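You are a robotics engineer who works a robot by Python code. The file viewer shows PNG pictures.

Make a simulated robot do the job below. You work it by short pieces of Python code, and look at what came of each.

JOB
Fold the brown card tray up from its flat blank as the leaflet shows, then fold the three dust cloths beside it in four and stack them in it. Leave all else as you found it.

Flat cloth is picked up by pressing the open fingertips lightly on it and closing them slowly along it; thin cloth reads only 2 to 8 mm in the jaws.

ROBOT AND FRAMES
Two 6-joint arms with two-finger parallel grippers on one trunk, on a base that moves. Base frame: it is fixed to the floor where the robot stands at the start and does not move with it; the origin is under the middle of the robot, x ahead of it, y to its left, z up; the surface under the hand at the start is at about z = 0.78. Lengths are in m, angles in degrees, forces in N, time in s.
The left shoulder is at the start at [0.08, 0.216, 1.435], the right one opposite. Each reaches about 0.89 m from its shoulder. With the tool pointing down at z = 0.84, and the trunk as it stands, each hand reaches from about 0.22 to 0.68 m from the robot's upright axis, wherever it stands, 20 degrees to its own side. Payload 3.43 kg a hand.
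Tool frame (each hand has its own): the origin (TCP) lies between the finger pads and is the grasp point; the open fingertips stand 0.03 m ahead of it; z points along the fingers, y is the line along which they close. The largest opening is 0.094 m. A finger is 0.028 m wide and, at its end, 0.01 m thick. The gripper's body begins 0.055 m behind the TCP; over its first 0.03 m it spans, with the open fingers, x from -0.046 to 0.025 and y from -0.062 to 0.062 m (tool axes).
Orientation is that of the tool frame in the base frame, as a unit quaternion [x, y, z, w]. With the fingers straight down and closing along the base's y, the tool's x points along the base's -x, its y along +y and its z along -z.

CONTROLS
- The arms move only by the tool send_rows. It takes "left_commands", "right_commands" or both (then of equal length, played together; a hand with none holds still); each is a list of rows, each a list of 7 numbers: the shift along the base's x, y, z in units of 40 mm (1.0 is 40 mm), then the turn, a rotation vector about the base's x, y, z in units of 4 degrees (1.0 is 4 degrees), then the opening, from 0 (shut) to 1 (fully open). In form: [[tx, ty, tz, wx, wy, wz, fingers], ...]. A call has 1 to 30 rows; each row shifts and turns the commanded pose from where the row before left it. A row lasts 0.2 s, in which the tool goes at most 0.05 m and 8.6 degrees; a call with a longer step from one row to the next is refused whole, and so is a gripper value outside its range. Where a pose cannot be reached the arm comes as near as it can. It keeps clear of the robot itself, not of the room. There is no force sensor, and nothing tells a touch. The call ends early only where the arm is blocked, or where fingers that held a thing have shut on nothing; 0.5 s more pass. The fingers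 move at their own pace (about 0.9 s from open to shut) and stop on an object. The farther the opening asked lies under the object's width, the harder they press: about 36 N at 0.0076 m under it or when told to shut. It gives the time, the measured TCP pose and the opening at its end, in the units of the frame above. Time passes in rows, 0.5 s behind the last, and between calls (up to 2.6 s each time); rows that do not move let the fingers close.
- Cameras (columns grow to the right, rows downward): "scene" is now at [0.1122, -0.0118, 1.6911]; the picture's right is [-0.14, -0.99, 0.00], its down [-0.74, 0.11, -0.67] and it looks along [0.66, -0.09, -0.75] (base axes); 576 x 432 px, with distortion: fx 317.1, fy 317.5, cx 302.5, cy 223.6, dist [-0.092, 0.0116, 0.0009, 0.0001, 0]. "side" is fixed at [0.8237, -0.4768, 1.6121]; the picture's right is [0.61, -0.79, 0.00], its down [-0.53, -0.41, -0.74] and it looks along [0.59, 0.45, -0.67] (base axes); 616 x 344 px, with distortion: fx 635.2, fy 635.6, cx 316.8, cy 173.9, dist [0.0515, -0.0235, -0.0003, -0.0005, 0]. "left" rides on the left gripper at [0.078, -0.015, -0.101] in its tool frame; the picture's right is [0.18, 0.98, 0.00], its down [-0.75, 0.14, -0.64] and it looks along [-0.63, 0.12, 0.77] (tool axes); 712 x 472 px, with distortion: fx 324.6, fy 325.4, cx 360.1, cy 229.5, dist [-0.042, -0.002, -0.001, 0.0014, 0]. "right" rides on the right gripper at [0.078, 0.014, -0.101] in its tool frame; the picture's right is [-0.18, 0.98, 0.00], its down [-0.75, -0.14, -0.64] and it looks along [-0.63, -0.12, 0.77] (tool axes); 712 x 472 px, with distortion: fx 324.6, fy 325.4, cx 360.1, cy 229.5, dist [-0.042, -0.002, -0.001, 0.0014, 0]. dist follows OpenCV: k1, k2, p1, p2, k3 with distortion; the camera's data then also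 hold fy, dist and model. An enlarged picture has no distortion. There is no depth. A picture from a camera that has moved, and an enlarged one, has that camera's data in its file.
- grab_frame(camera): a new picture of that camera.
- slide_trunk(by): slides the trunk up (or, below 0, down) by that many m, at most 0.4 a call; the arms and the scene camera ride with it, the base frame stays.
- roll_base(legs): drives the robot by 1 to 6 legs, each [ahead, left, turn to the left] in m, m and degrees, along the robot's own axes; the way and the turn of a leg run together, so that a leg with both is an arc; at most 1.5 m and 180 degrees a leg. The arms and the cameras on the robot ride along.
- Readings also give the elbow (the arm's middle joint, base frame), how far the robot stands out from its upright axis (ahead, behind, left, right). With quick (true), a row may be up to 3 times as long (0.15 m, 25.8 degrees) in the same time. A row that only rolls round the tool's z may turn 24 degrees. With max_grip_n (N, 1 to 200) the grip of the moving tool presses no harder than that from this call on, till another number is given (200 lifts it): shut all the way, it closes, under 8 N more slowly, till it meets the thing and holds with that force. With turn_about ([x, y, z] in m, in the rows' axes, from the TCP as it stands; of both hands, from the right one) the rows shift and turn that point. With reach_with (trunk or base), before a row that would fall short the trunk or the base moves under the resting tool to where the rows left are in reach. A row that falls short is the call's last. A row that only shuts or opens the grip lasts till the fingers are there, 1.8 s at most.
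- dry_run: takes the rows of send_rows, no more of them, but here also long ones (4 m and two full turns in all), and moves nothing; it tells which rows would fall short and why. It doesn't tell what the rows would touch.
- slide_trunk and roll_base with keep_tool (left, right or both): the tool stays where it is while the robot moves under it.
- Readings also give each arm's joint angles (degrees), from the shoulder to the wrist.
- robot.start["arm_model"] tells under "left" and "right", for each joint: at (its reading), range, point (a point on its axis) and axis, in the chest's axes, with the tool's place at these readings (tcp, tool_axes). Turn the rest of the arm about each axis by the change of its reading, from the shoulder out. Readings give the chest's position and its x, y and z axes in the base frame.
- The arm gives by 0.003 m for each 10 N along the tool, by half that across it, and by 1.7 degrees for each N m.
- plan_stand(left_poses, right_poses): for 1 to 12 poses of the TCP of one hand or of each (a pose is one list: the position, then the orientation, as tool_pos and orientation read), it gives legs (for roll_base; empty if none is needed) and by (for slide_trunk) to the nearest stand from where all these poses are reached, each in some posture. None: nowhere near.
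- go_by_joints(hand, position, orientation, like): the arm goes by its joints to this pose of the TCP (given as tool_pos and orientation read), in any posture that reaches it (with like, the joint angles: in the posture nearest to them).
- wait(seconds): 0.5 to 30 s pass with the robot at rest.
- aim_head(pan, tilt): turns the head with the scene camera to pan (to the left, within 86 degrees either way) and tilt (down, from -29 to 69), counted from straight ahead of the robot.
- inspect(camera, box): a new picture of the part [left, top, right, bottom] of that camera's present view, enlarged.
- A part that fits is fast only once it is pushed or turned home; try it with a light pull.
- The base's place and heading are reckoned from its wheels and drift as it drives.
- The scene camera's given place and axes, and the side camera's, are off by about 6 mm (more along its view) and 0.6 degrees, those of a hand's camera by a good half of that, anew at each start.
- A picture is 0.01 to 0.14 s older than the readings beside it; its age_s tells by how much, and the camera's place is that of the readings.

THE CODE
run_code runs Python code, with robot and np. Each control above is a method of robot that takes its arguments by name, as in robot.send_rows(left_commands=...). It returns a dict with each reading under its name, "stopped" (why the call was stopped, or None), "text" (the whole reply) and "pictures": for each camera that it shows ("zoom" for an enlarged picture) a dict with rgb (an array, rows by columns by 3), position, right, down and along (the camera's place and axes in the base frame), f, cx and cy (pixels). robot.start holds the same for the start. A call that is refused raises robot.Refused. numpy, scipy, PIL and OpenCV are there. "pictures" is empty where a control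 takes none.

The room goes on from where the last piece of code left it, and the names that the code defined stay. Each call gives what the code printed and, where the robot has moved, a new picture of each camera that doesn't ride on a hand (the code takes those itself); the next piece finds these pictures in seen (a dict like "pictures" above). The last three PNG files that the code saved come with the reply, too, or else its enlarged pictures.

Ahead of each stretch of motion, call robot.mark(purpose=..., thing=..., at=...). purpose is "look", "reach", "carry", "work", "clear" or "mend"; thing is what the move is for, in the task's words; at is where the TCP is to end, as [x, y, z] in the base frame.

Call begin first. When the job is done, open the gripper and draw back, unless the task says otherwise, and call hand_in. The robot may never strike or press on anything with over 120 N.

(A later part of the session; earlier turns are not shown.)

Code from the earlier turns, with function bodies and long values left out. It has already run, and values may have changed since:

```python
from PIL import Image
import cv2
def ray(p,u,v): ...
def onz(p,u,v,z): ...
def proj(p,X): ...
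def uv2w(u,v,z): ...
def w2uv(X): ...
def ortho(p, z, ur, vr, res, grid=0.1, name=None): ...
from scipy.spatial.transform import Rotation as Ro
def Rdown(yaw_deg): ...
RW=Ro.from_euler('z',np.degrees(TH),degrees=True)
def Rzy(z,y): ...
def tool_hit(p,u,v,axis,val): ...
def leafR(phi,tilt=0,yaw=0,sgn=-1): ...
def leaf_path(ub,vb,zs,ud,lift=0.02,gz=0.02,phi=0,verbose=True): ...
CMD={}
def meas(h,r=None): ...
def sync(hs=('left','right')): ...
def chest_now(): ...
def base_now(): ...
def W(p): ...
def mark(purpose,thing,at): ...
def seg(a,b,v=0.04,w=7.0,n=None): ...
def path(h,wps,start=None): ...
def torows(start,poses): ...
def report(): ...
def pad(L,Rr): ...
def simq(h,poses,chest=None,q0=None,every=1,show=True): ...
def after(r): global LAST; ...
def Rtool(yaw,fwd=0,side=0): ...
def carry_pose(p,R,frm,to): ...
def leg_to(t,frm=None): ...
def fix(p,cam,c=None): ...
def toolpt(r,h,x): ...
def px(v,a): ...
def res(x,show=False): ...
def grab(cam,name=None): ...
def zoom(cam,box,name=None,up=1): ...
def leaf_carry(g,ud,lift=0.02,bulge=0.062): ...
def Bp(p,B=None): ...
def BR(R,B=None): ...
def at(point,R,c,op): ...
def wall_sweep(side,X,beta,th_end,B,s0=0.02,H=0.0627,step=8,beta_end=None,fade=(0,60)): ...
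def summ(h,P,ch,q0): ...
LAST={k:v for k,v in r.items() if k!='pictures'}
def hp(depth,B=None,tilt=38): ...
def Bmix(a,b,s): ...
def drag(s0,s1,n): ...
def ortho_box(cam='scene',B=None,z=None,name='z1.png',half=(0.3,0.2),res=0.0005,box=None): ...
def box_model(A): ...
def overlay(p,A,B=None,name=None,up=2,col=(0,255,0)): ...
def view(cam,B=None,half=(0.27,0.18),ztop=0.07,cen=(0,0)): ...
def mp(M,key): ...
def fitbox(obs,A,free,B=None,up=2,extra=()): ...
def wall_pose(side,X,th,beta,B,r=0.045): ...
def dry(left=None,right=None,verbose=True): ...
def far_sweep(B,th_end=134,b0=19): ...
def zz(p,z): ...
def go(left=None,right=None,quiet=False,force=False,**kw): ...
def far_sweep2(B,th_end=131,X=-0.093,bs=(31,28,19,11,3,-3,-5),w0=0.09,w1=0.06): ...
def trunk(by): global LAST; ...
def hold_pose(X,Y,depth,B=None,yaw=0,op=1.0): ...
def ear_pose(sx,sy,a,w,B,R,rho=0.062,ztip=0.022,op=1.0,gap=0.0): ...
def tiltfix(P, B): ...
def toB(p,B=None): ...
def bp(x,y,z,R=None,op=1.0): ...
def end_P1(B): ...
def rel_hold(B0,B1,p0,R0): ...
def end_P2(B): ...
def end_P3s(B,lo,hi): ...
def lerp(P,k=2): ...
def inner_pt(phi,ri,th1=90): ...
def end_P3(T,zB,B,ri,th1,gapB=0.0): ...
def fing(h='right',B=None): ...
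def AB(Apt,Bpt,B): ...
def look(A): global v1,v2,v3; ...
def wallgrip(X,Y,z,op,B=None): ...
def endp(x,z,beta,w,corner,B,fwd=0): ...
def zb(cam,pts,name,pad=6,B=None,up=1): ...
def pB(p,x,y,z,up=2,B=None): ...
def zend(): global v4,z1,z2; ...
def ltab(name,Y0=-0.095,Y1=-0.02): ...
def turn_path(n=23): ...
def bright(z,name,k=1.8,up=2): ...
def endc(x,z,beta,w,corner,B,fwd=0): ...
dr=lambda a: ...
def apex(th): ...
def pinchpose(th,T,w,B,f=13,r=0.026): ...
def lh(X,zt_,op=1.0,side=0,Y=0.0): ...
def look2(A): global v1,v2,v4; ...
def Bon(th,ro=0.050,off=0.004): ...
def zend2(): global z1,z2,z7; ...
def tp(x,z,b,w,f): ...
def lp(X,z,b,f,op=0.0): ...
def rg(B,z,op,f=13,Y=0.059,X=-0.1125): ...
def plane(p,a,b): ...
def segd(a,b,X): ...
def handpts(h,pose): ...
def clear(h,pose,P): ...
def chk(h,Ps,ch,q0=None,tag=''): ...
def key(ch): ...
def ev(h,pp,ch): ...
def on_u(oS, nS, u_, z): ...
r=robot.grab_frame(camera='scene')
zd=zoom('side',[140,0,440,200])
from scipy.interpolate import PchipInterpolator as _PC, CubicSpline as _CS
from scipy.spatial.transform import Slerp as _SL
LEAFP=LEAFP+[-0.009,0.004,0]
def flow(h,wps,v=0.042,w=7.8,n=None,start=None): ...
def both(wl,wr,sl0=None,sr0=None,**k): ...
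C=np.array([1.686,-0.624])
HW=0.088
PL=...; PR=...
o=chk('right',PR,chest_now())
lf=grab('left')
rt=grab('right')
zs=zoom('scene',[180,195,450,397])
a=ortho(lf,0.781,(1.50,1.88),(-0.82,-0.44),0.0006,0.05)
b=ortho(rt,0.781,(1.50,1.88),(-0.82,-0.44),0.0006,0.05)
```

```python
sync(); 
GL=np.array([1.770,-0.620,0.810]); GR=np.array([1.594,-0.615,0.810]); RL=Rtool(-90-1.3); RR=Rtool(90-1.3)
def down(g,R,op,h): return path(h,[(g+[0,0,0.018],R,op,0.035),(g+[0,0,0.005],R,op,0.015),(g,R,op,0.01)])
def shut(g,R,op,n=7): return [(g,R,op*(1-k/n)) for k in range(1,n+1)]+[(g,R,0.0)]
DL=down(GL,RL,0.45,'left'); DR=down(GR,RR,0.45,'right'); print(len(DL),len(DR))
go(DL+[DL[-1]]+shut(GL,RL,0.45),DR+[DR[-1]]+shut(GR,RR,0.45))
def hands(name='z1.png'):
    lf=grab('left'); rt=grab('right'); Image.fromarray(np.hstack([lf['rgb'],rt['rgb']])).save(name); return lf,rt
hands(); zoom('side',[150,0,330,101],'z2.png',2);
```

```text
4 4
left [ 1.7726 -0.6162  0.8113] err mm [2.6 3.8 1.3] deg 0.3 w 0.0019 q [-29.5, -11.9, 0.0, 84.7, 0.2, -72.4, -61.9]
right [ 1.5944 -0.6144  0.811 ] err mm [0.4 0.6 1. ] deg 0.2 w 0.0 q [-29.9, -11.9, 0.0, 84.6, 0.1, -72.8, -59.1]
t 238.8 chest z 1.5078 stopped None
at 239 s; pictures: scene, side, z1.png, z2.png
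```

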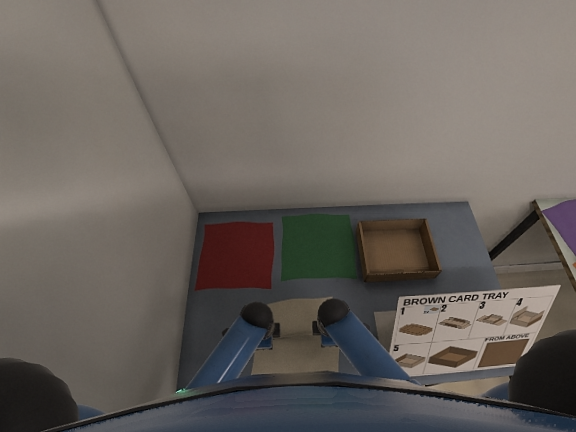

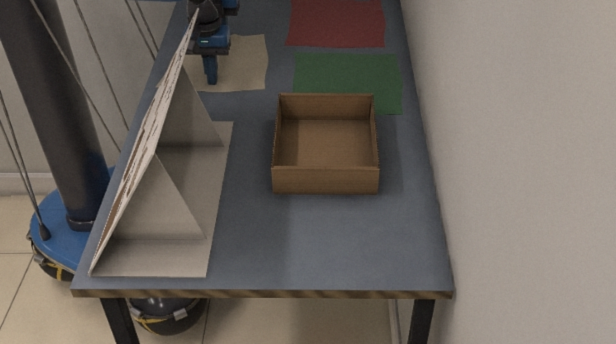

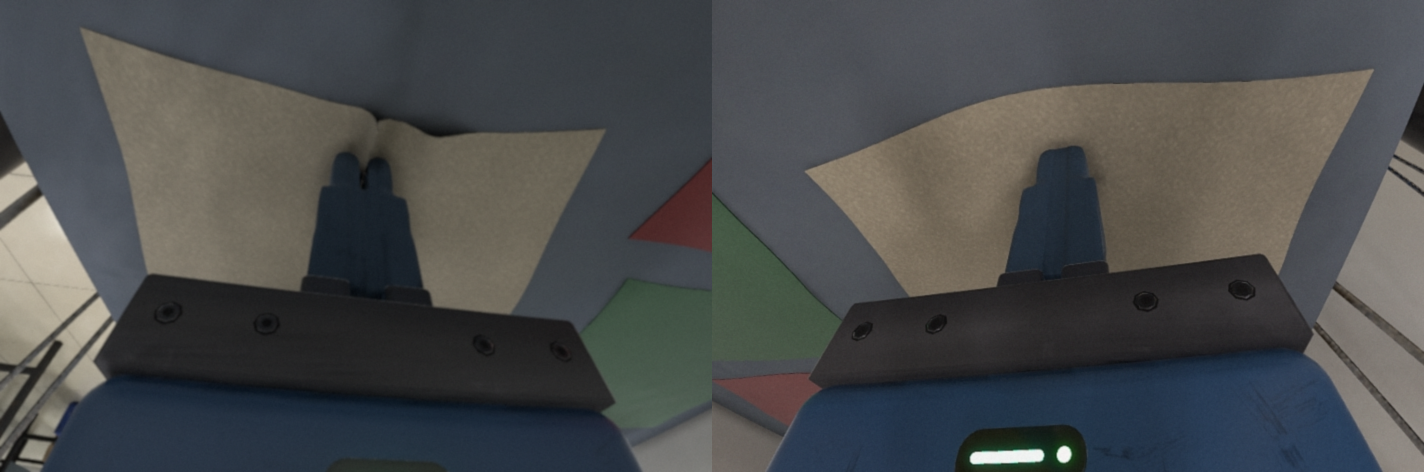

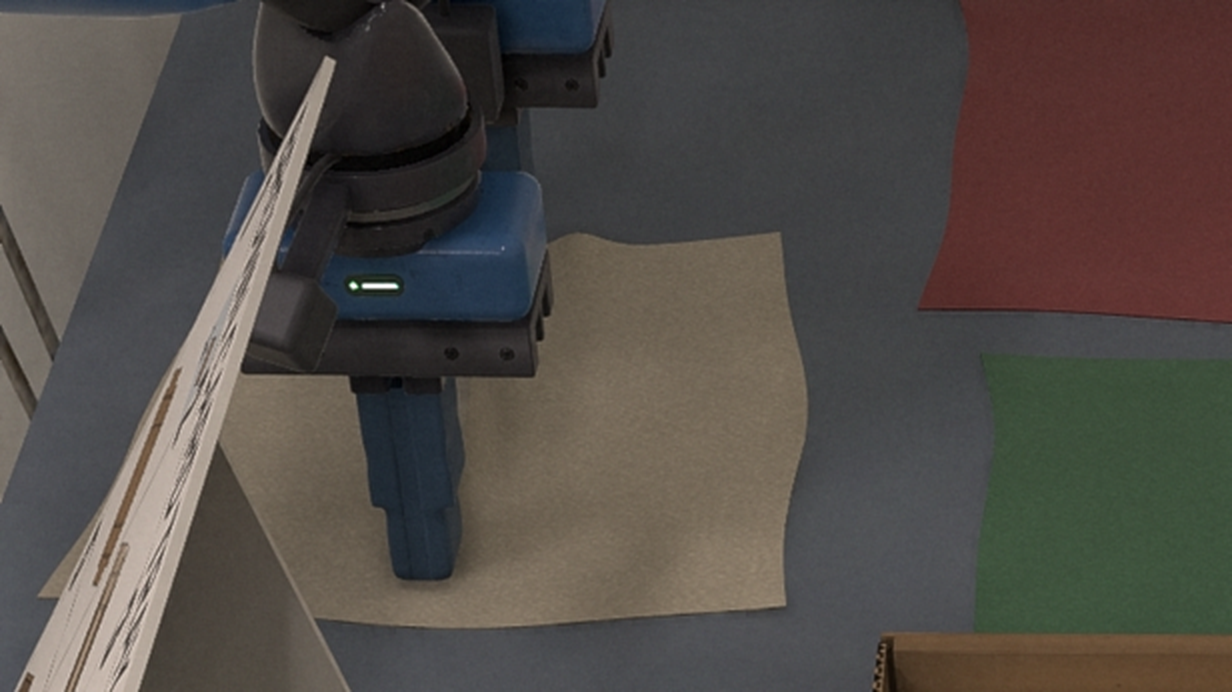

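```python
lf=grab('left'); rt=grab('right')
a=ortho(lf,0.781,(1.50,1.88),(-0.82,-0.44),0.0006,0.05); b=ortho(rt,0.781,(1.50,1.88),(-0.82,-0.44),0.0006,0.05)
Image.fromarray(np.hstack([a,b])).save('z1.png')
a=zoom('left',[280,80,460,200]); b=zoom('right',[260,70,440,190]); Image.fromarray(np.hstack([a['rgb'],b['rgb']])).save('z2.png')
zs=zoom('scene',[220,270,380,390]); ortho(zs,0.781,(1.50,1.88),(-0.82,-0.44),0.0005,0.05,'z3.png');
print(LAST['text'])
for h in ('left','right'): print(h,meas(h)[1].as_matrix().round(4))
```

```text
t: 238.8
left_tool_pos: [1.7865, 0.5747, 0.8113]
left_orientation: [0.952, 0.306, -0.002, 0.002]
left_grip_width: 0.0019
left_joint angles: [-29.5, -11.9, 0.0, 84.7, 0.2, -72.4, -61.9]
left_elbow: [1.749, 0.866, 1.146]
right_tool_pos: [1.6431, 0.4689, 0.811]
right_orientation: [-0.308, 0.951, 0.001, 0.0]
right_grip_width: 0.0
right_joint angles: [-29.9, -11.9, 0.0, 84.6, 0.1, -72.8, -59.1]
right_elbow: [1.375, 0.583, 1.146]
left joints allow a turn about the tool's z of: [110.0, -230.0]
right joints allow a turn about the tool's z of: [230.0, -110.0]
trunk travel left (down, up): [-0.839, 0.001]
robot x, y, heading: [1.5378, 0.7615, -53.0]
stands out: [0.35, 0.39, 0.38, 0.37]
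chest position: [1.5337, 0.7622, 1.5078]
chest axes: [[0.6011, -0.7992, 0.0004], [0.7992, 0.6011, 0.0], [-0.0002, 0.0003, 1.0]]
head pan, tilt: [-3.0, 57.9]
left [[ 0.9997 -0.0238 -0.0051]
 [-0.0238 -0.9997 -0.0025]
 [-0.005   0.0026 -1.    ]]
right [[-0.9998  0.0194  0.0007]
 [ 0.0194  0.9998  0.0019]
 [-0.0006  0.0019 -1.    ]]
at 239 s; pictures: z1.png, z2.png, z3.png
```

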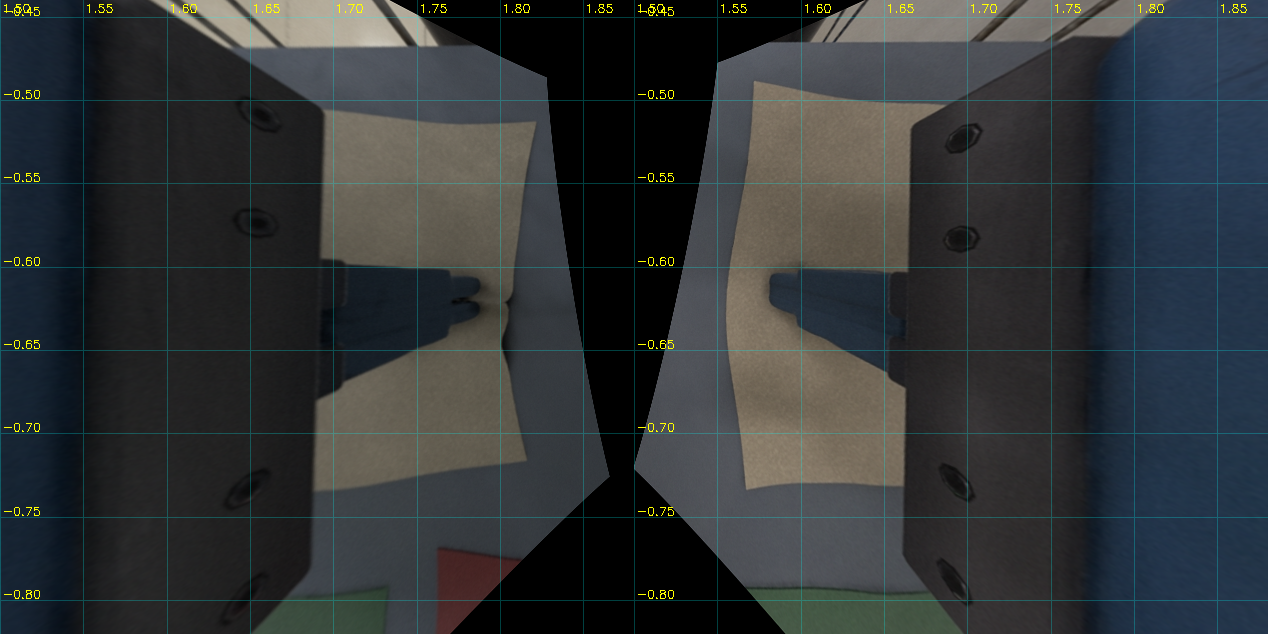

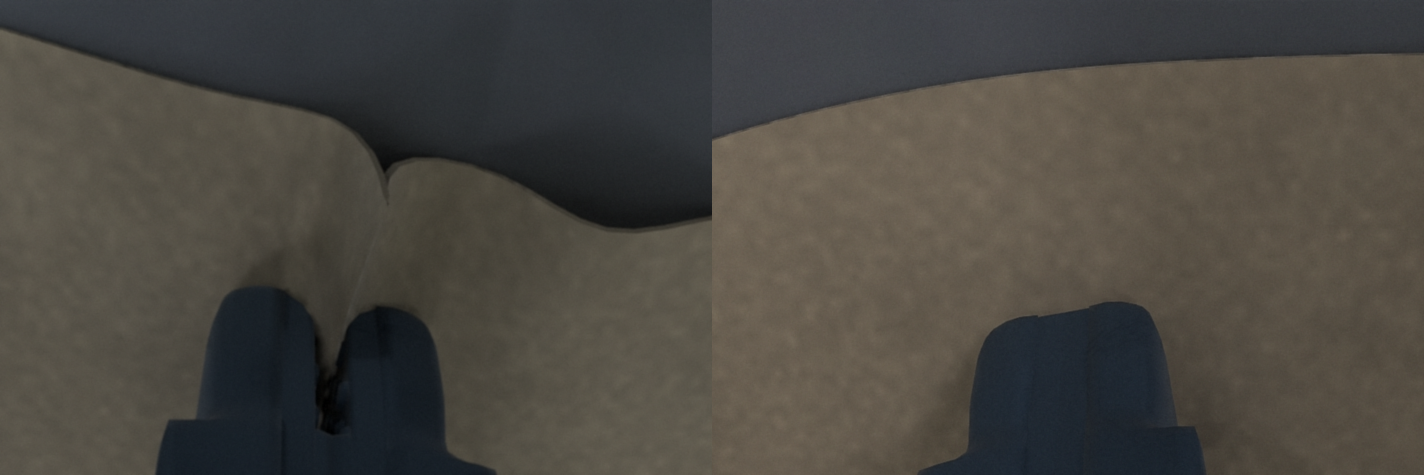

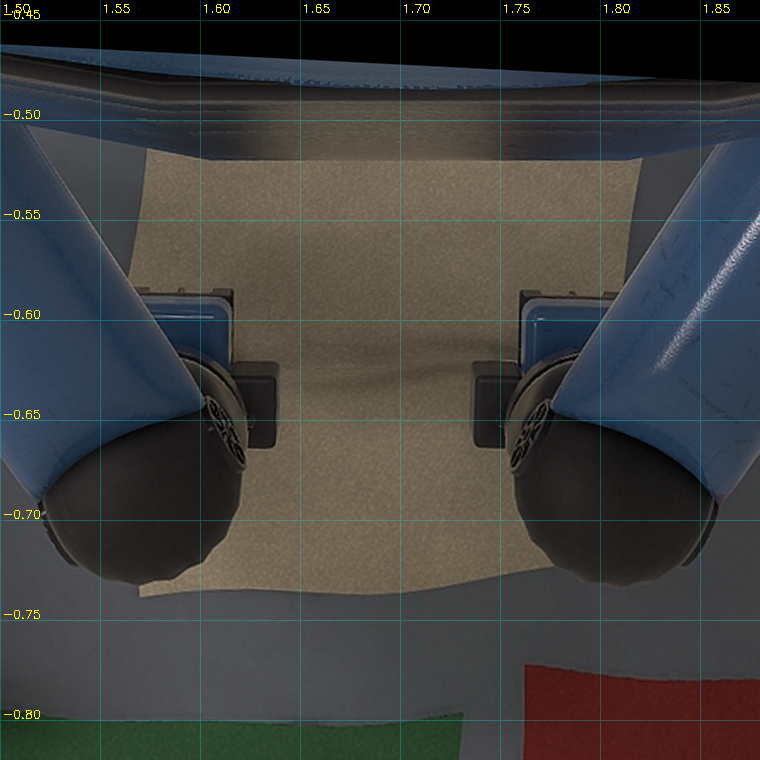

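```python
GR=np.array([1.594,-0.6135,0.808])
mark('mend','cream dust cloth',GR)
up=GR+[0,0,0.009]
P=[(up,RR,0.0),(up,RR,0.2),(up,RR,0.45),(up,RR,0.45),(GR+[0,0,0.004],RR,0.45),(GR,RR,0.45),(GR,RR,0.45)]+shut(GR,RR,0.45)
go(right=P)
hands('z1.png')
a=zoom('left',[280,80,460,200]); b=zoom('right',[260,70,440,190]); Image.fromarray(np.hstack([a['rgb'],b['rgb']])).save('z2.png')
```

```text
left [ 1.7725 -0.6161  0.8113] err mm [2.5 3.9 1.3] deg 0.4 w 0.0019 q [-29.5, -11.9, 0.0, 84.7, 0.2, -72.4, -61.9]
right [ 1.5949 -0.6133  0.8109] err mm [0.9 0.2 2.9] deg 0.3 w 0.0019 q [-30.3, -11.9, 0.0, 84.6, -0.2, -72.8, -58.6]
t 242.7 chest z 1.5077 stopped None
at 243 s; pictures: scene, side, z1.png, z2.png
```

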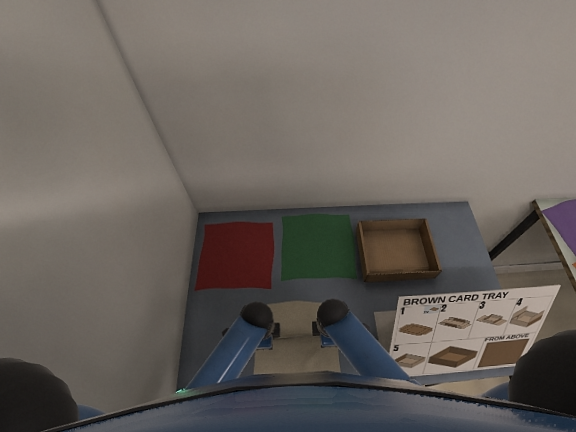

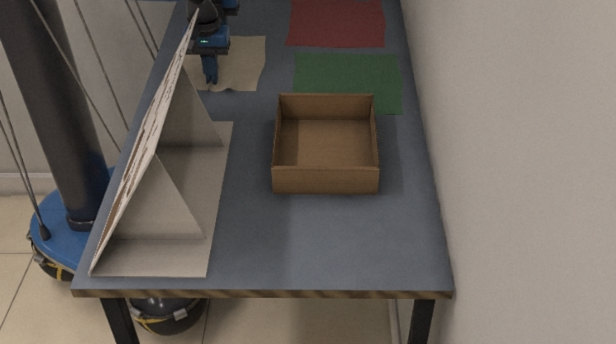

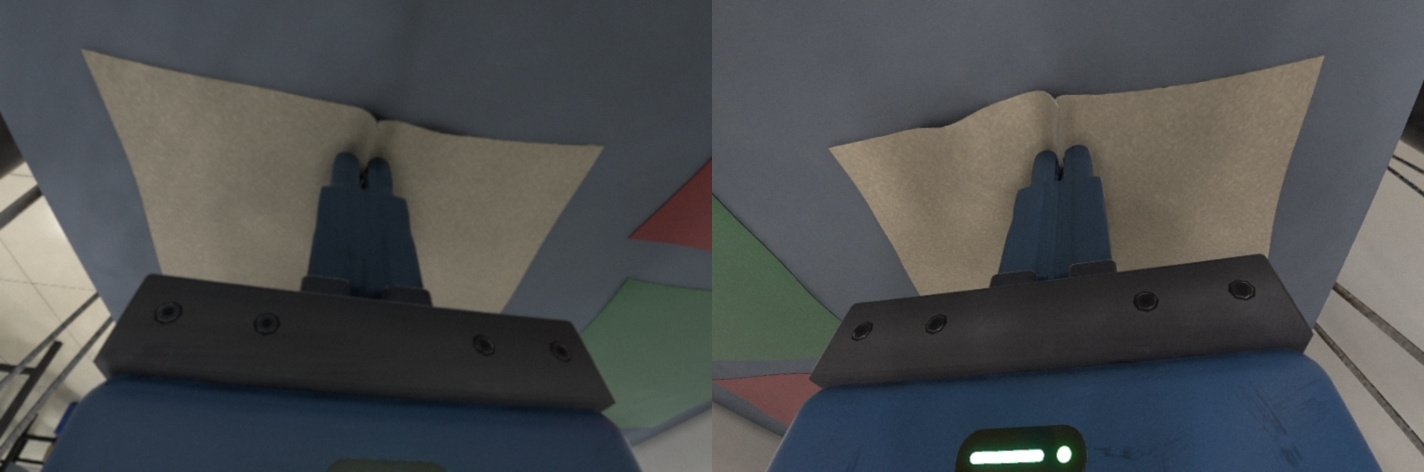

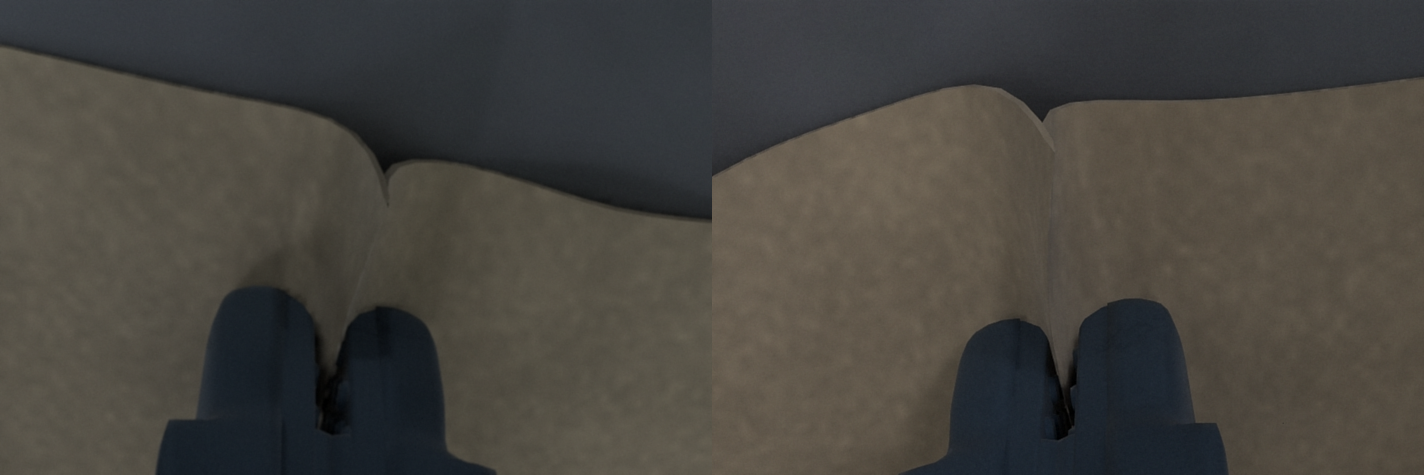

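```python
mark('work','cream dust cloth',[1.77,-0.75,0.82])
H=0.118
PL,PR=both([([1.770,-0.620,0.811+0.02],RL,0.0),([1.771,-0.617,0.811+H],RL,0.0)],[([1.594,-0.6135,0.811+0.02],RR,0.0),([1.593,-0.6135,0.811+H],RR,0.0)],v=0.022)
print(len(PL)); go(PL,PR)
hands('z1.png'); zoom('side',[150,0,330,101],'z2.png',2); zoom('scene',[220,270,380,390],'z3.png',1.5);
```

```text
6
STOPPED t: 244.8
left_tool_pos: [1.7865, 0.5712, 0.839]
left_orientation: [0.952, 0.305, -0.002, 0.001]
left_grip_width: 0.0019
left_joint angles: [-29.6, -13.4, 0.0, 91.4, 0.2, -77.7, -61.9]
left_elbow: [1.748, 0.875, 1.147]
right_tool_pos: [1.6414, 0.4679, 0.8377]
right_orientation: [-0.309, 0.951, 0.0, 0.0]
right_grip_width: 0.0019
right_joint angles: [-30.1, -13.9, 0.0, 91.6, -0.1, -77.6, -58.9]
right_elbow: [1.362, 0.588, 1.148]
left joints allow a turn about the tool's z of: [110.0, -230.0]
right joints allow a turn about the tool's z of: [230.0, -110.0]
trunk travel left (down, up): [-0.84, 0.0]
robot x, y, heading: [1.5378, 0.7617, -52.9]
stands out: [0.36, 0.39, 0.38, 0.37]
chest position: [1.5344, 0.7578, 1.5082]
chest axes: [[0.6013, -0.799, -0.0026], [0.7991, 0.6013, 0.0015], [0.0004, -0.003, 1.0]]
head pan, tilt: [-3.0, 57.9]
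stopped in row 4 (left hand): the arm was blocked; the commanded pose is now the measured one
left [ 1.7705 -0.619   0.839 ] err mm [ -0.5  -2.  -90. ] deg 0.3 w 0.0019 q [-29.6, -13.4, 0.0, 91.4, 0.2, -77.7, -61.9]
right [ 1.5925 -0.6141  0.8377] err mm [ -0.5  -0.6 -91.3] deg 0.3 w 0.0019 q [-30.1, -13.9, 0.0, 91.6, -0.1, -77.6, -58.9]
t 244.8 chest z 1.5082 stopped stopped in row 4 (left hand): the arm was blocked; the commanded pose is now the measured one
Traceback (most recent call last):
  File "code165", line 4, in <module>
    print(len(PL)); go(PL,PR)
                    ~~^^^^^^^
  File "code45", line 8, in go
    r=_go(left,right,quiet,**kw)
  File "code14", line 55, in go
    print('STOPPED',r['text']); report(); raise RuntimeError('stopped')
                                          ^^^^^^^^^^^^^^^^^^^^^^^^^^^^^
RuntimeError: stopped
at 245 s; pictures: scene, side
```

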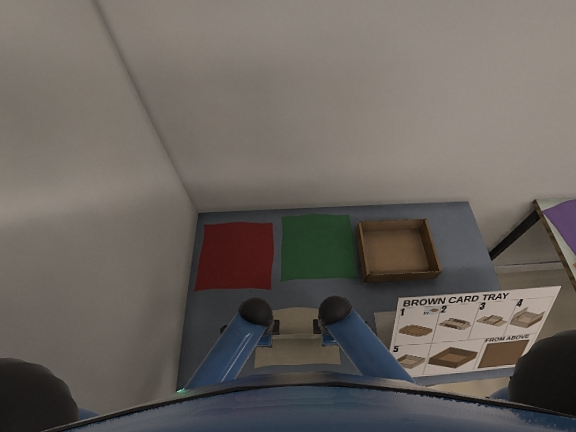

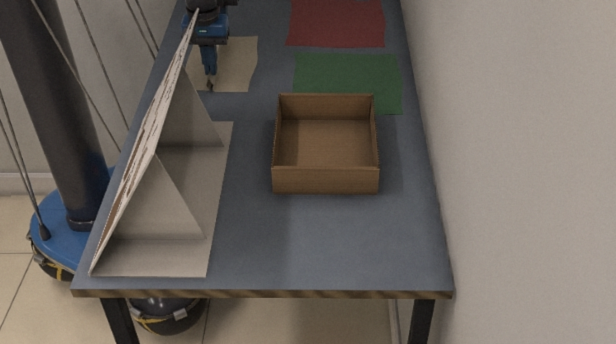

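```python
sync()
for h in ('left','right'): CMD[h]=(CMD[h][0],CMD[h][1],0.0)
p0=robot.start['pictures']['scene']; im=cv2.resize(p0['rgb'],None,fx=2,fy=2,interpolation=cv2.INTER_CUBIC)
for X in ([2.04,-0.35,1.15],[2.04,-0.47,0.78],[2.04,-1.09,0.78],[2.04,0.0,1.15]):
    q=proj(p0,uv2w(*X)[None])[0]; print(X,q); cv2.drawMarker(im,(int(q[0]*2),int(q[1]*2)),(0,255,0),0,14,1)
Image.fromarray(im).save('z1.png')
print(w2uv(np.array(LAST['left_elbow'])),w2uv(np.array(LAST['right_elbow'])))
hands('z2.png')
import glob,os
print(len(glob.glob('*.png')), sorted(glob.glob('*scene*'))[:20])
```

```text
[2.04, -0.35, 1.15] [62.4387 60.6063]
[2.04, -0.47, 0.78] [113.8412 116.7888]
[2.04, -1.09, 0.78] [202.517  81.628]
[2.04, 0.0, 1.15] [-13.0125  86.6542]
[ 1.9226 -0.3532  1.147 ] [ 1.4416 -0.3501  1.148 ]
5 []
at 245 s; pictures: z1.png, z2.png
```

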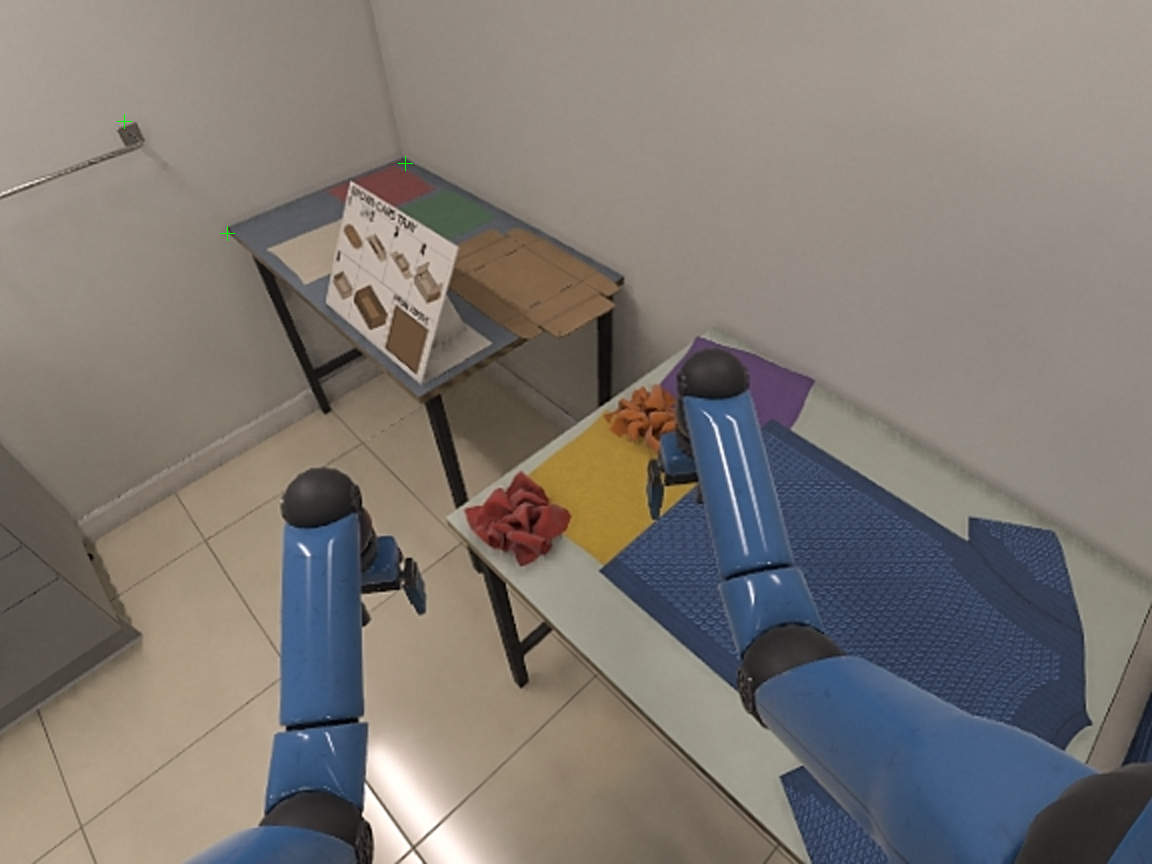

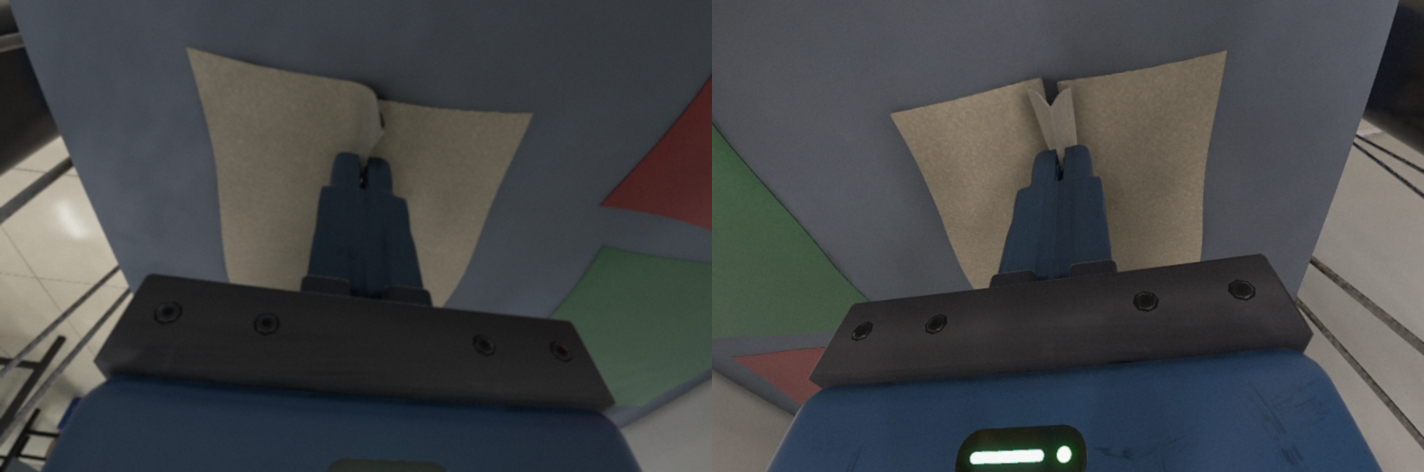

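```python
p0f=fix(p0,'scene')
Image.fromarray(cv2.resize(p0['rgb'][45:115,0:100],None,fx=10,fy=10,interpolation=cv2.INTER_CUBIC)).save('z1.png')
def on_wall(p,x,y,U=2.045):
    o,d=ray(p,x,y); o=w2uv(o); d=RW.inv().apply(d); return o+d*(U-o[0])/d[0]
pl=on_wall(p0f,65.2,66.5); print('plate',pl)
for x,y in ((68.5,73),(35,84.5),(0,96.5)): print(w2uv(onz(p0f,x,y,pl[2])).round(3))
print('table corner',w2uv(onz(p0f,114.5,115,0.78)).round(3))
```

```text
plate [ 2.045  -0.3416  1.1022]
[ 1.937 -0.327  1.102]
[ 1.942 -0.17   1.102]
[ 1.955 -0.016  1.102]
table corner [ 2.019 -0.464  0.78 ]
at 245 s; pictures: z1.png
```

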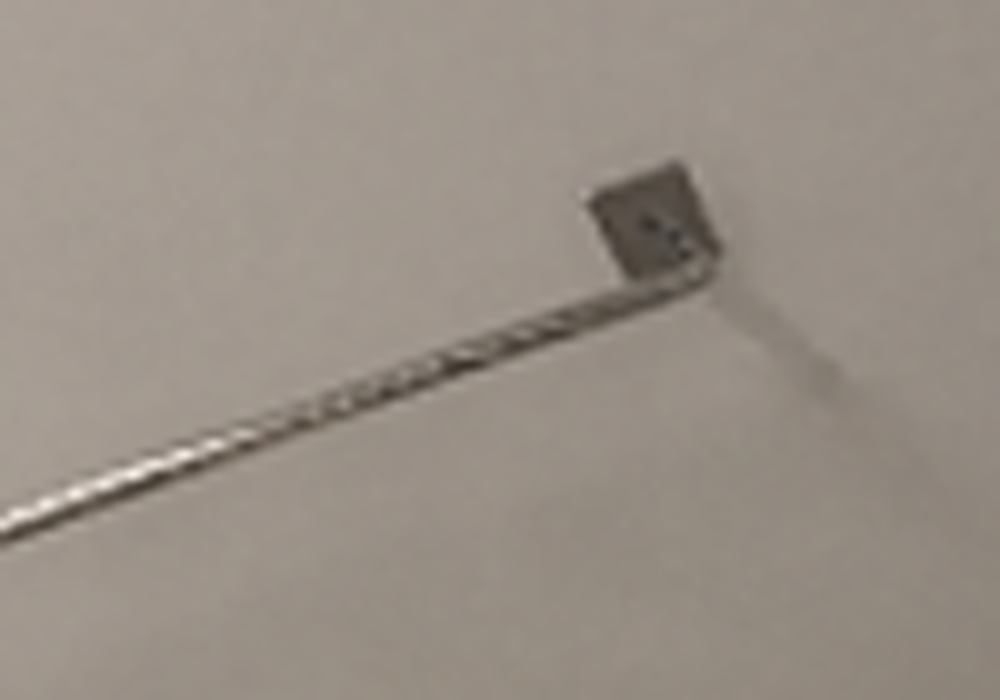

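```python
RAIL=np.array([[u_,v_,1.102] for u_ in (1.94,1.955) for v_ in np.arange(-0.338,0.3,0.01)]+[[u_,-0.338,1.102] for u_ in np.arange(1.95,2.045,0.01)])
def railc(P): return min(segd(a,b,RAIL)-r-0.008 for a,b,r in [(P[0],P[1],0.09),(P[1],P[3],0.062),(P[3],P[4],0.058),(P[4],P[5],0.045)])
def chk(h,Ps,ch=None,q0=None,tag=''):
    ch=ch or chest_now()
    o=simq(h,Ps,ch,q0,show=False); Q=np.array([x[0] for x in o]); C=np.array([clear(h,p,x[3]) for p,x in zip(Ps,o)])
    print(tag,h,'err %.1f'%max(x[1] for x in o),' '.join('j%d %d..%d'%(j+1,Q[:,j].min(),Q[:,j].max()) for j in (0,1,3,4,5,6)),'| leaflet %.3f wallU %.3f wallV %.3f'%tuple(C.min(0)),'rail',np.round([railc(x[3]) for x in o],3)[::max(1,len(o)//8)] if h=='left' else ''); return o
TIP=np.array([0,0,0.03]); ZT=0.781
def tp(u_,v_,h_,R,op): return at([u_,v_,ZT+h_],R,TIP,op)
def RLl(f,side=0): return Rtool(-91.3,f,side)
def RRl(f,side=0): return Rtool(88.7,f,side)
o=chk('left',[CMD['left']])
PL,PR=both([tp(1.7705,-0.627,0.036,RLl(-10),0),tp(1.7705,-0.632,0.07,RLl(-22),0),tp(1.7705,-0.634,0.116,RLl(-28),0)],
           [tp(1.5925,-0.622,0.035,RRl(-10),0),tp(1.5925,-0.628,0.07,RRl(-22),0),tp(1.5925,-0.631,0.116,RRl(-28),0)],v=0.022,w=6)
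print(len(PL)); chk('left',PL); chk('right',PR); print(dry(PL,PR,False))
```

```text
left err 0.0 j1 -29..-29 j2 -13..-13 j4 91..91 j5 0..0 j6 -77..-77 j7 -61..-61 | leaflet 0.277 wallU 0.064 wallV 0.408 rail [-0.018]
6
 left err 0.1 j1 -26..-20 j2 -9..2 j4 83..88 j5 2..10 j6 -114..-83 j7 -69..-64 | leaflet 0.277 wallU 0.077 wallV 0.299 rail [-0.004  0.014  0.032  0.049  0.056  0.063]
 right err 0.6 j1 -27..-20 j2 -10..1 j4 83..88 j5 2..10 j6 -114..-83 j7 -66..-62 | leaflet 0.035 wallU 0.405 wallV 0.302 rail 
True
at 245 s; pictures: scene, side
```

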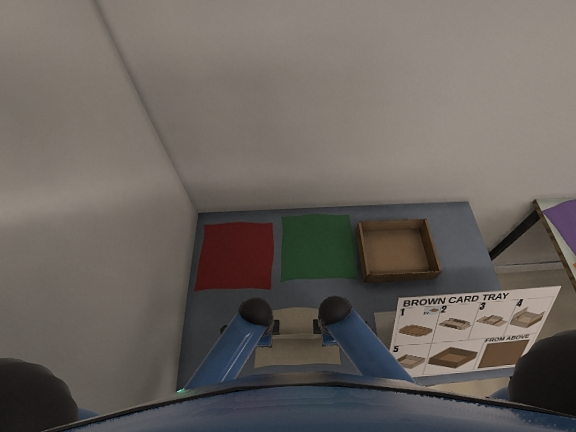

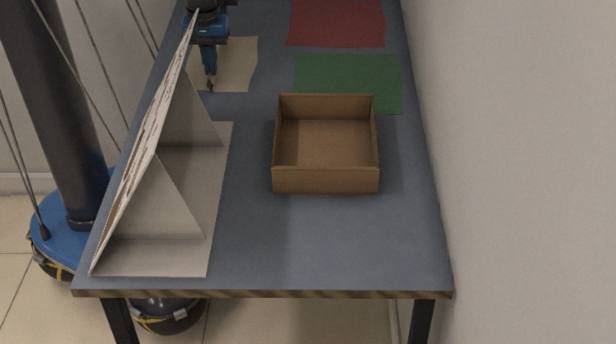

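```python
PL,PR=both([tp(1.7705,-0.627,0.036,RLl(-10),0),tp(1.7705,-0.633,0.07,RLl(-20),0),tp(1.7705,-0.637,0.116,RLl(-23),0)],
           [tp(1.5925,-0.622,0.035,RRl(-10),0),tp(1.5925,-0.629,0.07,RRl(-20),0),tp(1.5925,-0.634,0.116,RRl(-23),0)],v=0.022,w=6)
chk('left',PL); chk('right',PR)
mark('work','cream dust cloth',PL[-1][0])
go(PL,PR); print(LAST['chest position'],LAST['chest axes'])
hands('z1.png'); zoom('side',[150,0,330,101],'z2.png',2); zoom('scene',[220,270,380,390],'z3.png',1.5);
```

```text
left err 0.0 j1 -26..-20 j2 -9..0 j4 84..90 j5 2..8 j6 -112..-83 j7 -69..-64 | leaflet 0.277 wallU 0.076 wallV 0.314 rail [-0.005  0.012  0.029  0.042  0.045  0.048]
 right err 0.0 j1 -27..-21 j2 -10..0 j4 85..91 j5 2..8 j6 -112..-83 j7 -66..-61 | leaflet 0.035 wallU 0.405 wallV 0.317 rail 
left [ 1.7715 -0.647   0.9241] err mm [ 1.   1.7 -0.5] deg 0.2 w 0.0019 q [-21.0, 0.1, 0.0, 90.6, 8.6, -112.1, -68.6]
right [ 1.5941 -0.6445  0.9263] err mm [1.6 1.2 1.7] deg 0.4 w 0.0019 q [-21.2, -0.4, 0.0, 91.6, 8.5, -112.4, -65.6]
t 247.1 chest z 1.5084 stopped None
[1.5341, 0.7614, 1.5084] [[0.6011, -0.7992, -0.0002], [0.7992, 0.6011, 0.0], [0.0001, -0.0002, 1.0]]
at 248 s; pictures: scene, side, z1.png, z2.png, z3.png
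```

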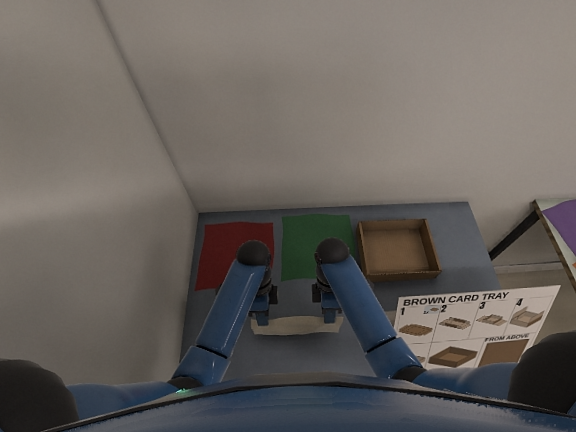

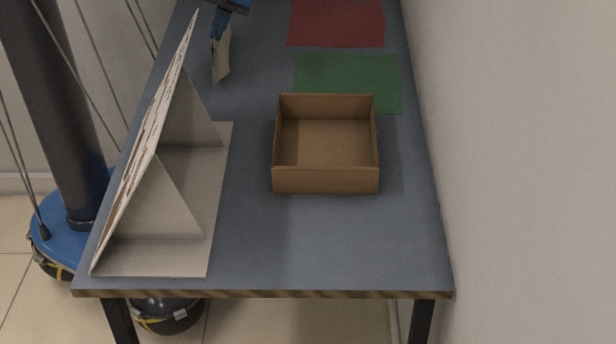

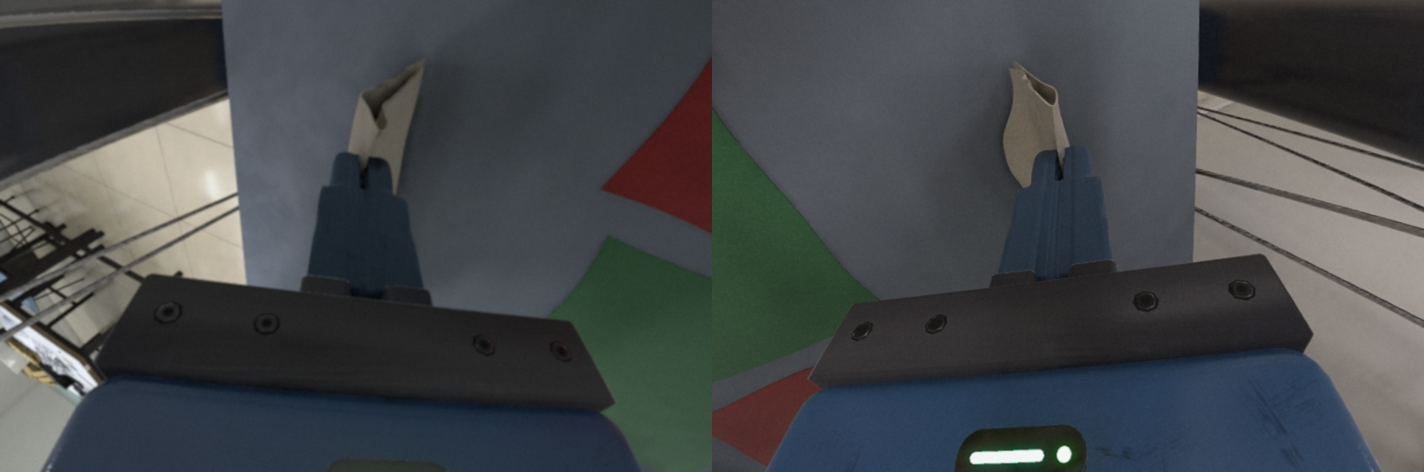

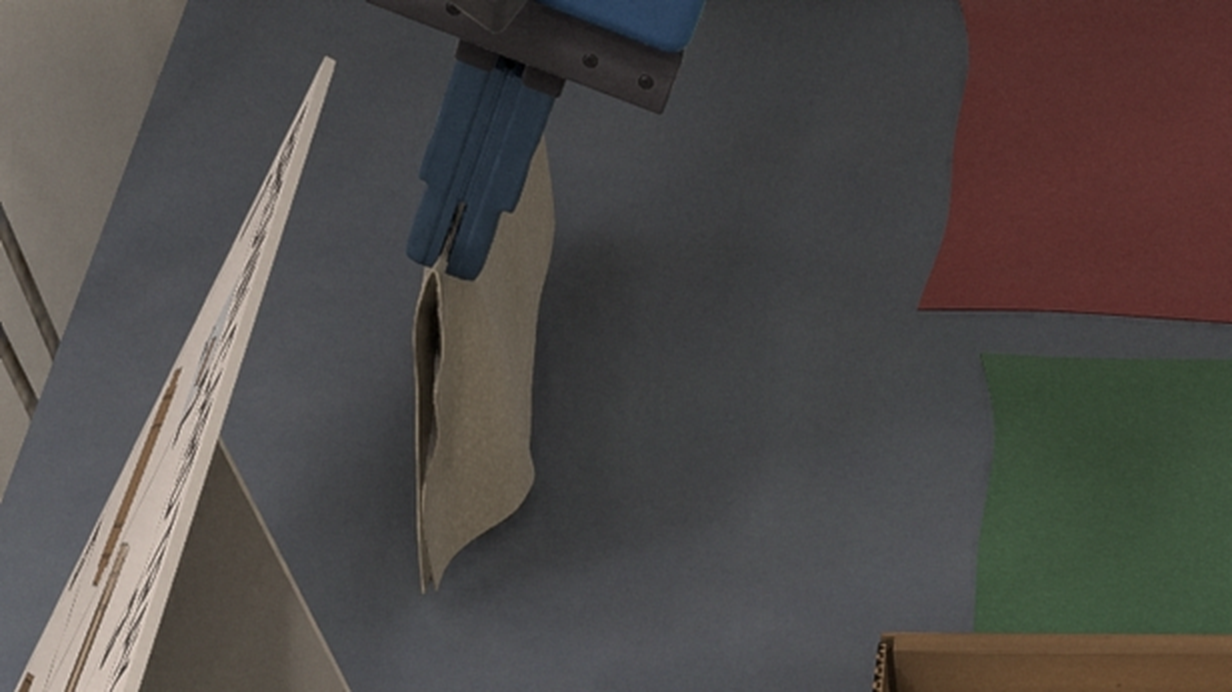

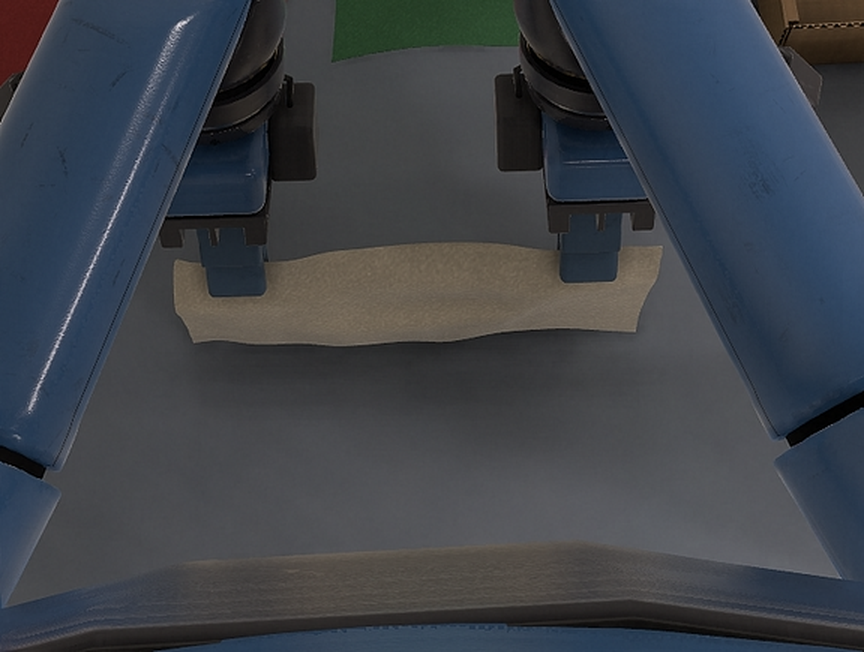

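```python
def lay(u_,dv,Rf): return [tp(u_,-0.664+dv,0.098,Rf(-25),0),tp(u_,-0.712+dv,0.052,Rf(-33),0),tp(u_,-0.750+dv,0.015,Rf(-40),0)]
PL,PR=both(lay(1.7705,0,RLl),lay(1.5925,0.002,RRl),v=0.022,w=6)
print(len(PL)); chk('left',PL); chk('right',PR)
mark('work','cream dust cloth',PL[-1][0])
go(PL,PR)
hands('z1.png'); zoom('side',[170,0,350,101],'z2.png',2); zoom('scene',[220,250,380,370],'z3.png',1.5);
```

```text
8
 left err 31.0 j1 -19..-14 j2 3..38 j4 12..84 j5 8..9 j6 -110..-80 j7 -80..-69 | leaflet 0.279 wallU 0.086 wallV 0.188 rail [0.069 0.092 0.12  0.153 0.192 0.261 0.261 0.26 ]
 right err 30.1 j1 -19..-14 j2 3..38 j4 12..84 j5 8..8 j6 -110..-81 j7 -77..-67 | leaflet 0.048 wallU 0.405 wallV 0.189 rail 
dry: left hand would fall short: row 6, 7, 8 (row 6: the arm is stretched; short by 0.004 m and 0.0 degrees; the last pose is in reach with the trunk moved by -0.1 m; with reach_with the robot looks for a place from which the rows are in reach)
right hand would fall short: row 7, 8 (row 7: the arm is stretched; short by 0.021 m and 3.0 degrees; the last pose is in reach with the trunk moved by -0.1 m; with reach_with the robot looks for a place from which the rows are in reach)
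Traceback (most recent call last):
  File "code170", line 5, in <module>
    go(PL,PR)
    ~~^^^^^^^
  File "code45", line 7, in go
    if not force and not dry(left,right,False): raise RuntimeError('dry run failed')
                                                ^^^^^^^^^^^^^^^^^^^^^^^^^^^^^^^^^^^^
RuntimeError: dry run failed
at 248 s; pictures: scene, side
```

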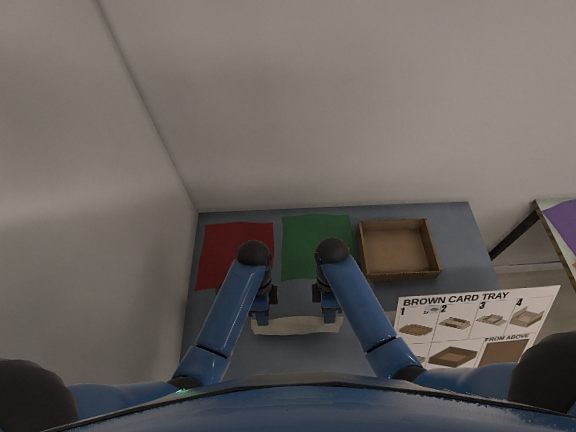

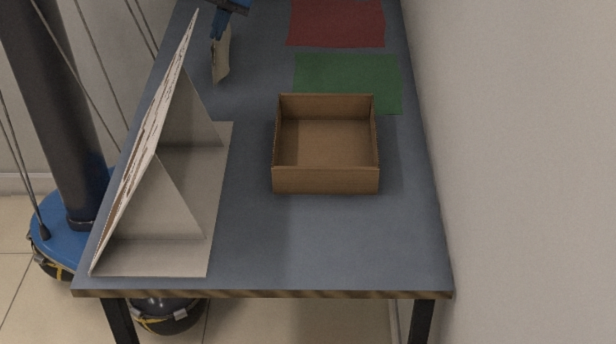

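```python
def lay(u_,dv,Rf): return [tp(u_,-0.662+dv,0.098,Rf(-24),0),tp(u_,-0.708+dv,0.052,Rf(-24),0),tp(u_,-0.745+dv,0.012,Rf(-24),0)]
PL,PR=both(lay(1.7705,0,RLl),lay(1.5925,0.002,RRl),v=0.022,w=6)
print(len(PL)); o=chk('left',PL); chk('right',PR)
chk('left',[tp(1.7705,-0.758,0.045,RLl(-22),0.3)])
if o[-1][0][3]>16:
    mark('work','cream dust cloth',PL[-1][0])
    go(PL,PR)
    hands('z1.png'); zoom('side',[170,0,350,101],'z2.png',2); zoom('scene',[220,250,380,370],'z3.png',1.5);
```

```text
7
 left err 0.0 j1 -19..-16 j2 3..33 j4 19..84 j5 6..8 j6 -110..-76 j7 -78..-70 | leaflet 0.279 wallU 0.086 wallV 0.202 rail [0.068 0.088 0.108 0.13  0.155 0.186 0.24 ]
 right err 0.0 j1 -19..-15 j2 3..31 j4 23..84 j5 6..8 j6 -110..-78 j7 -75..-67 | leaflet 0.048 wallU 0.405 wallV 0.204 rail 
 left err 0.0 j1 -15..-15 j2 25..25 j4 42..42 j5 5..5 j6 -89..-89 j7 -76..-76 | leaflet 0.309 wallU 0.086 wallV 0.197 rail [0.198]
left [ 1.7721 -0.7556  0.82  ] err mm [ 1.6  1.6 -0.4] deg 0.4 w 0.0019 q [-16.0, 31.5, 0.0, 23.9, 6.4, -78.4, -77.9]
right [ 1.5945 -0.7547  0.8218] err mm [2.  0.5 1.4] deg 0.3 w 0.0019 q [-16.1, 30.5, 0.0, 26.0, 6.4, -79.7, -74.9]
t 250.2 chest z 1.5084 stopped None
at 250 s; pictures: scene, side, z1.png, z2.png, z3.png
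```

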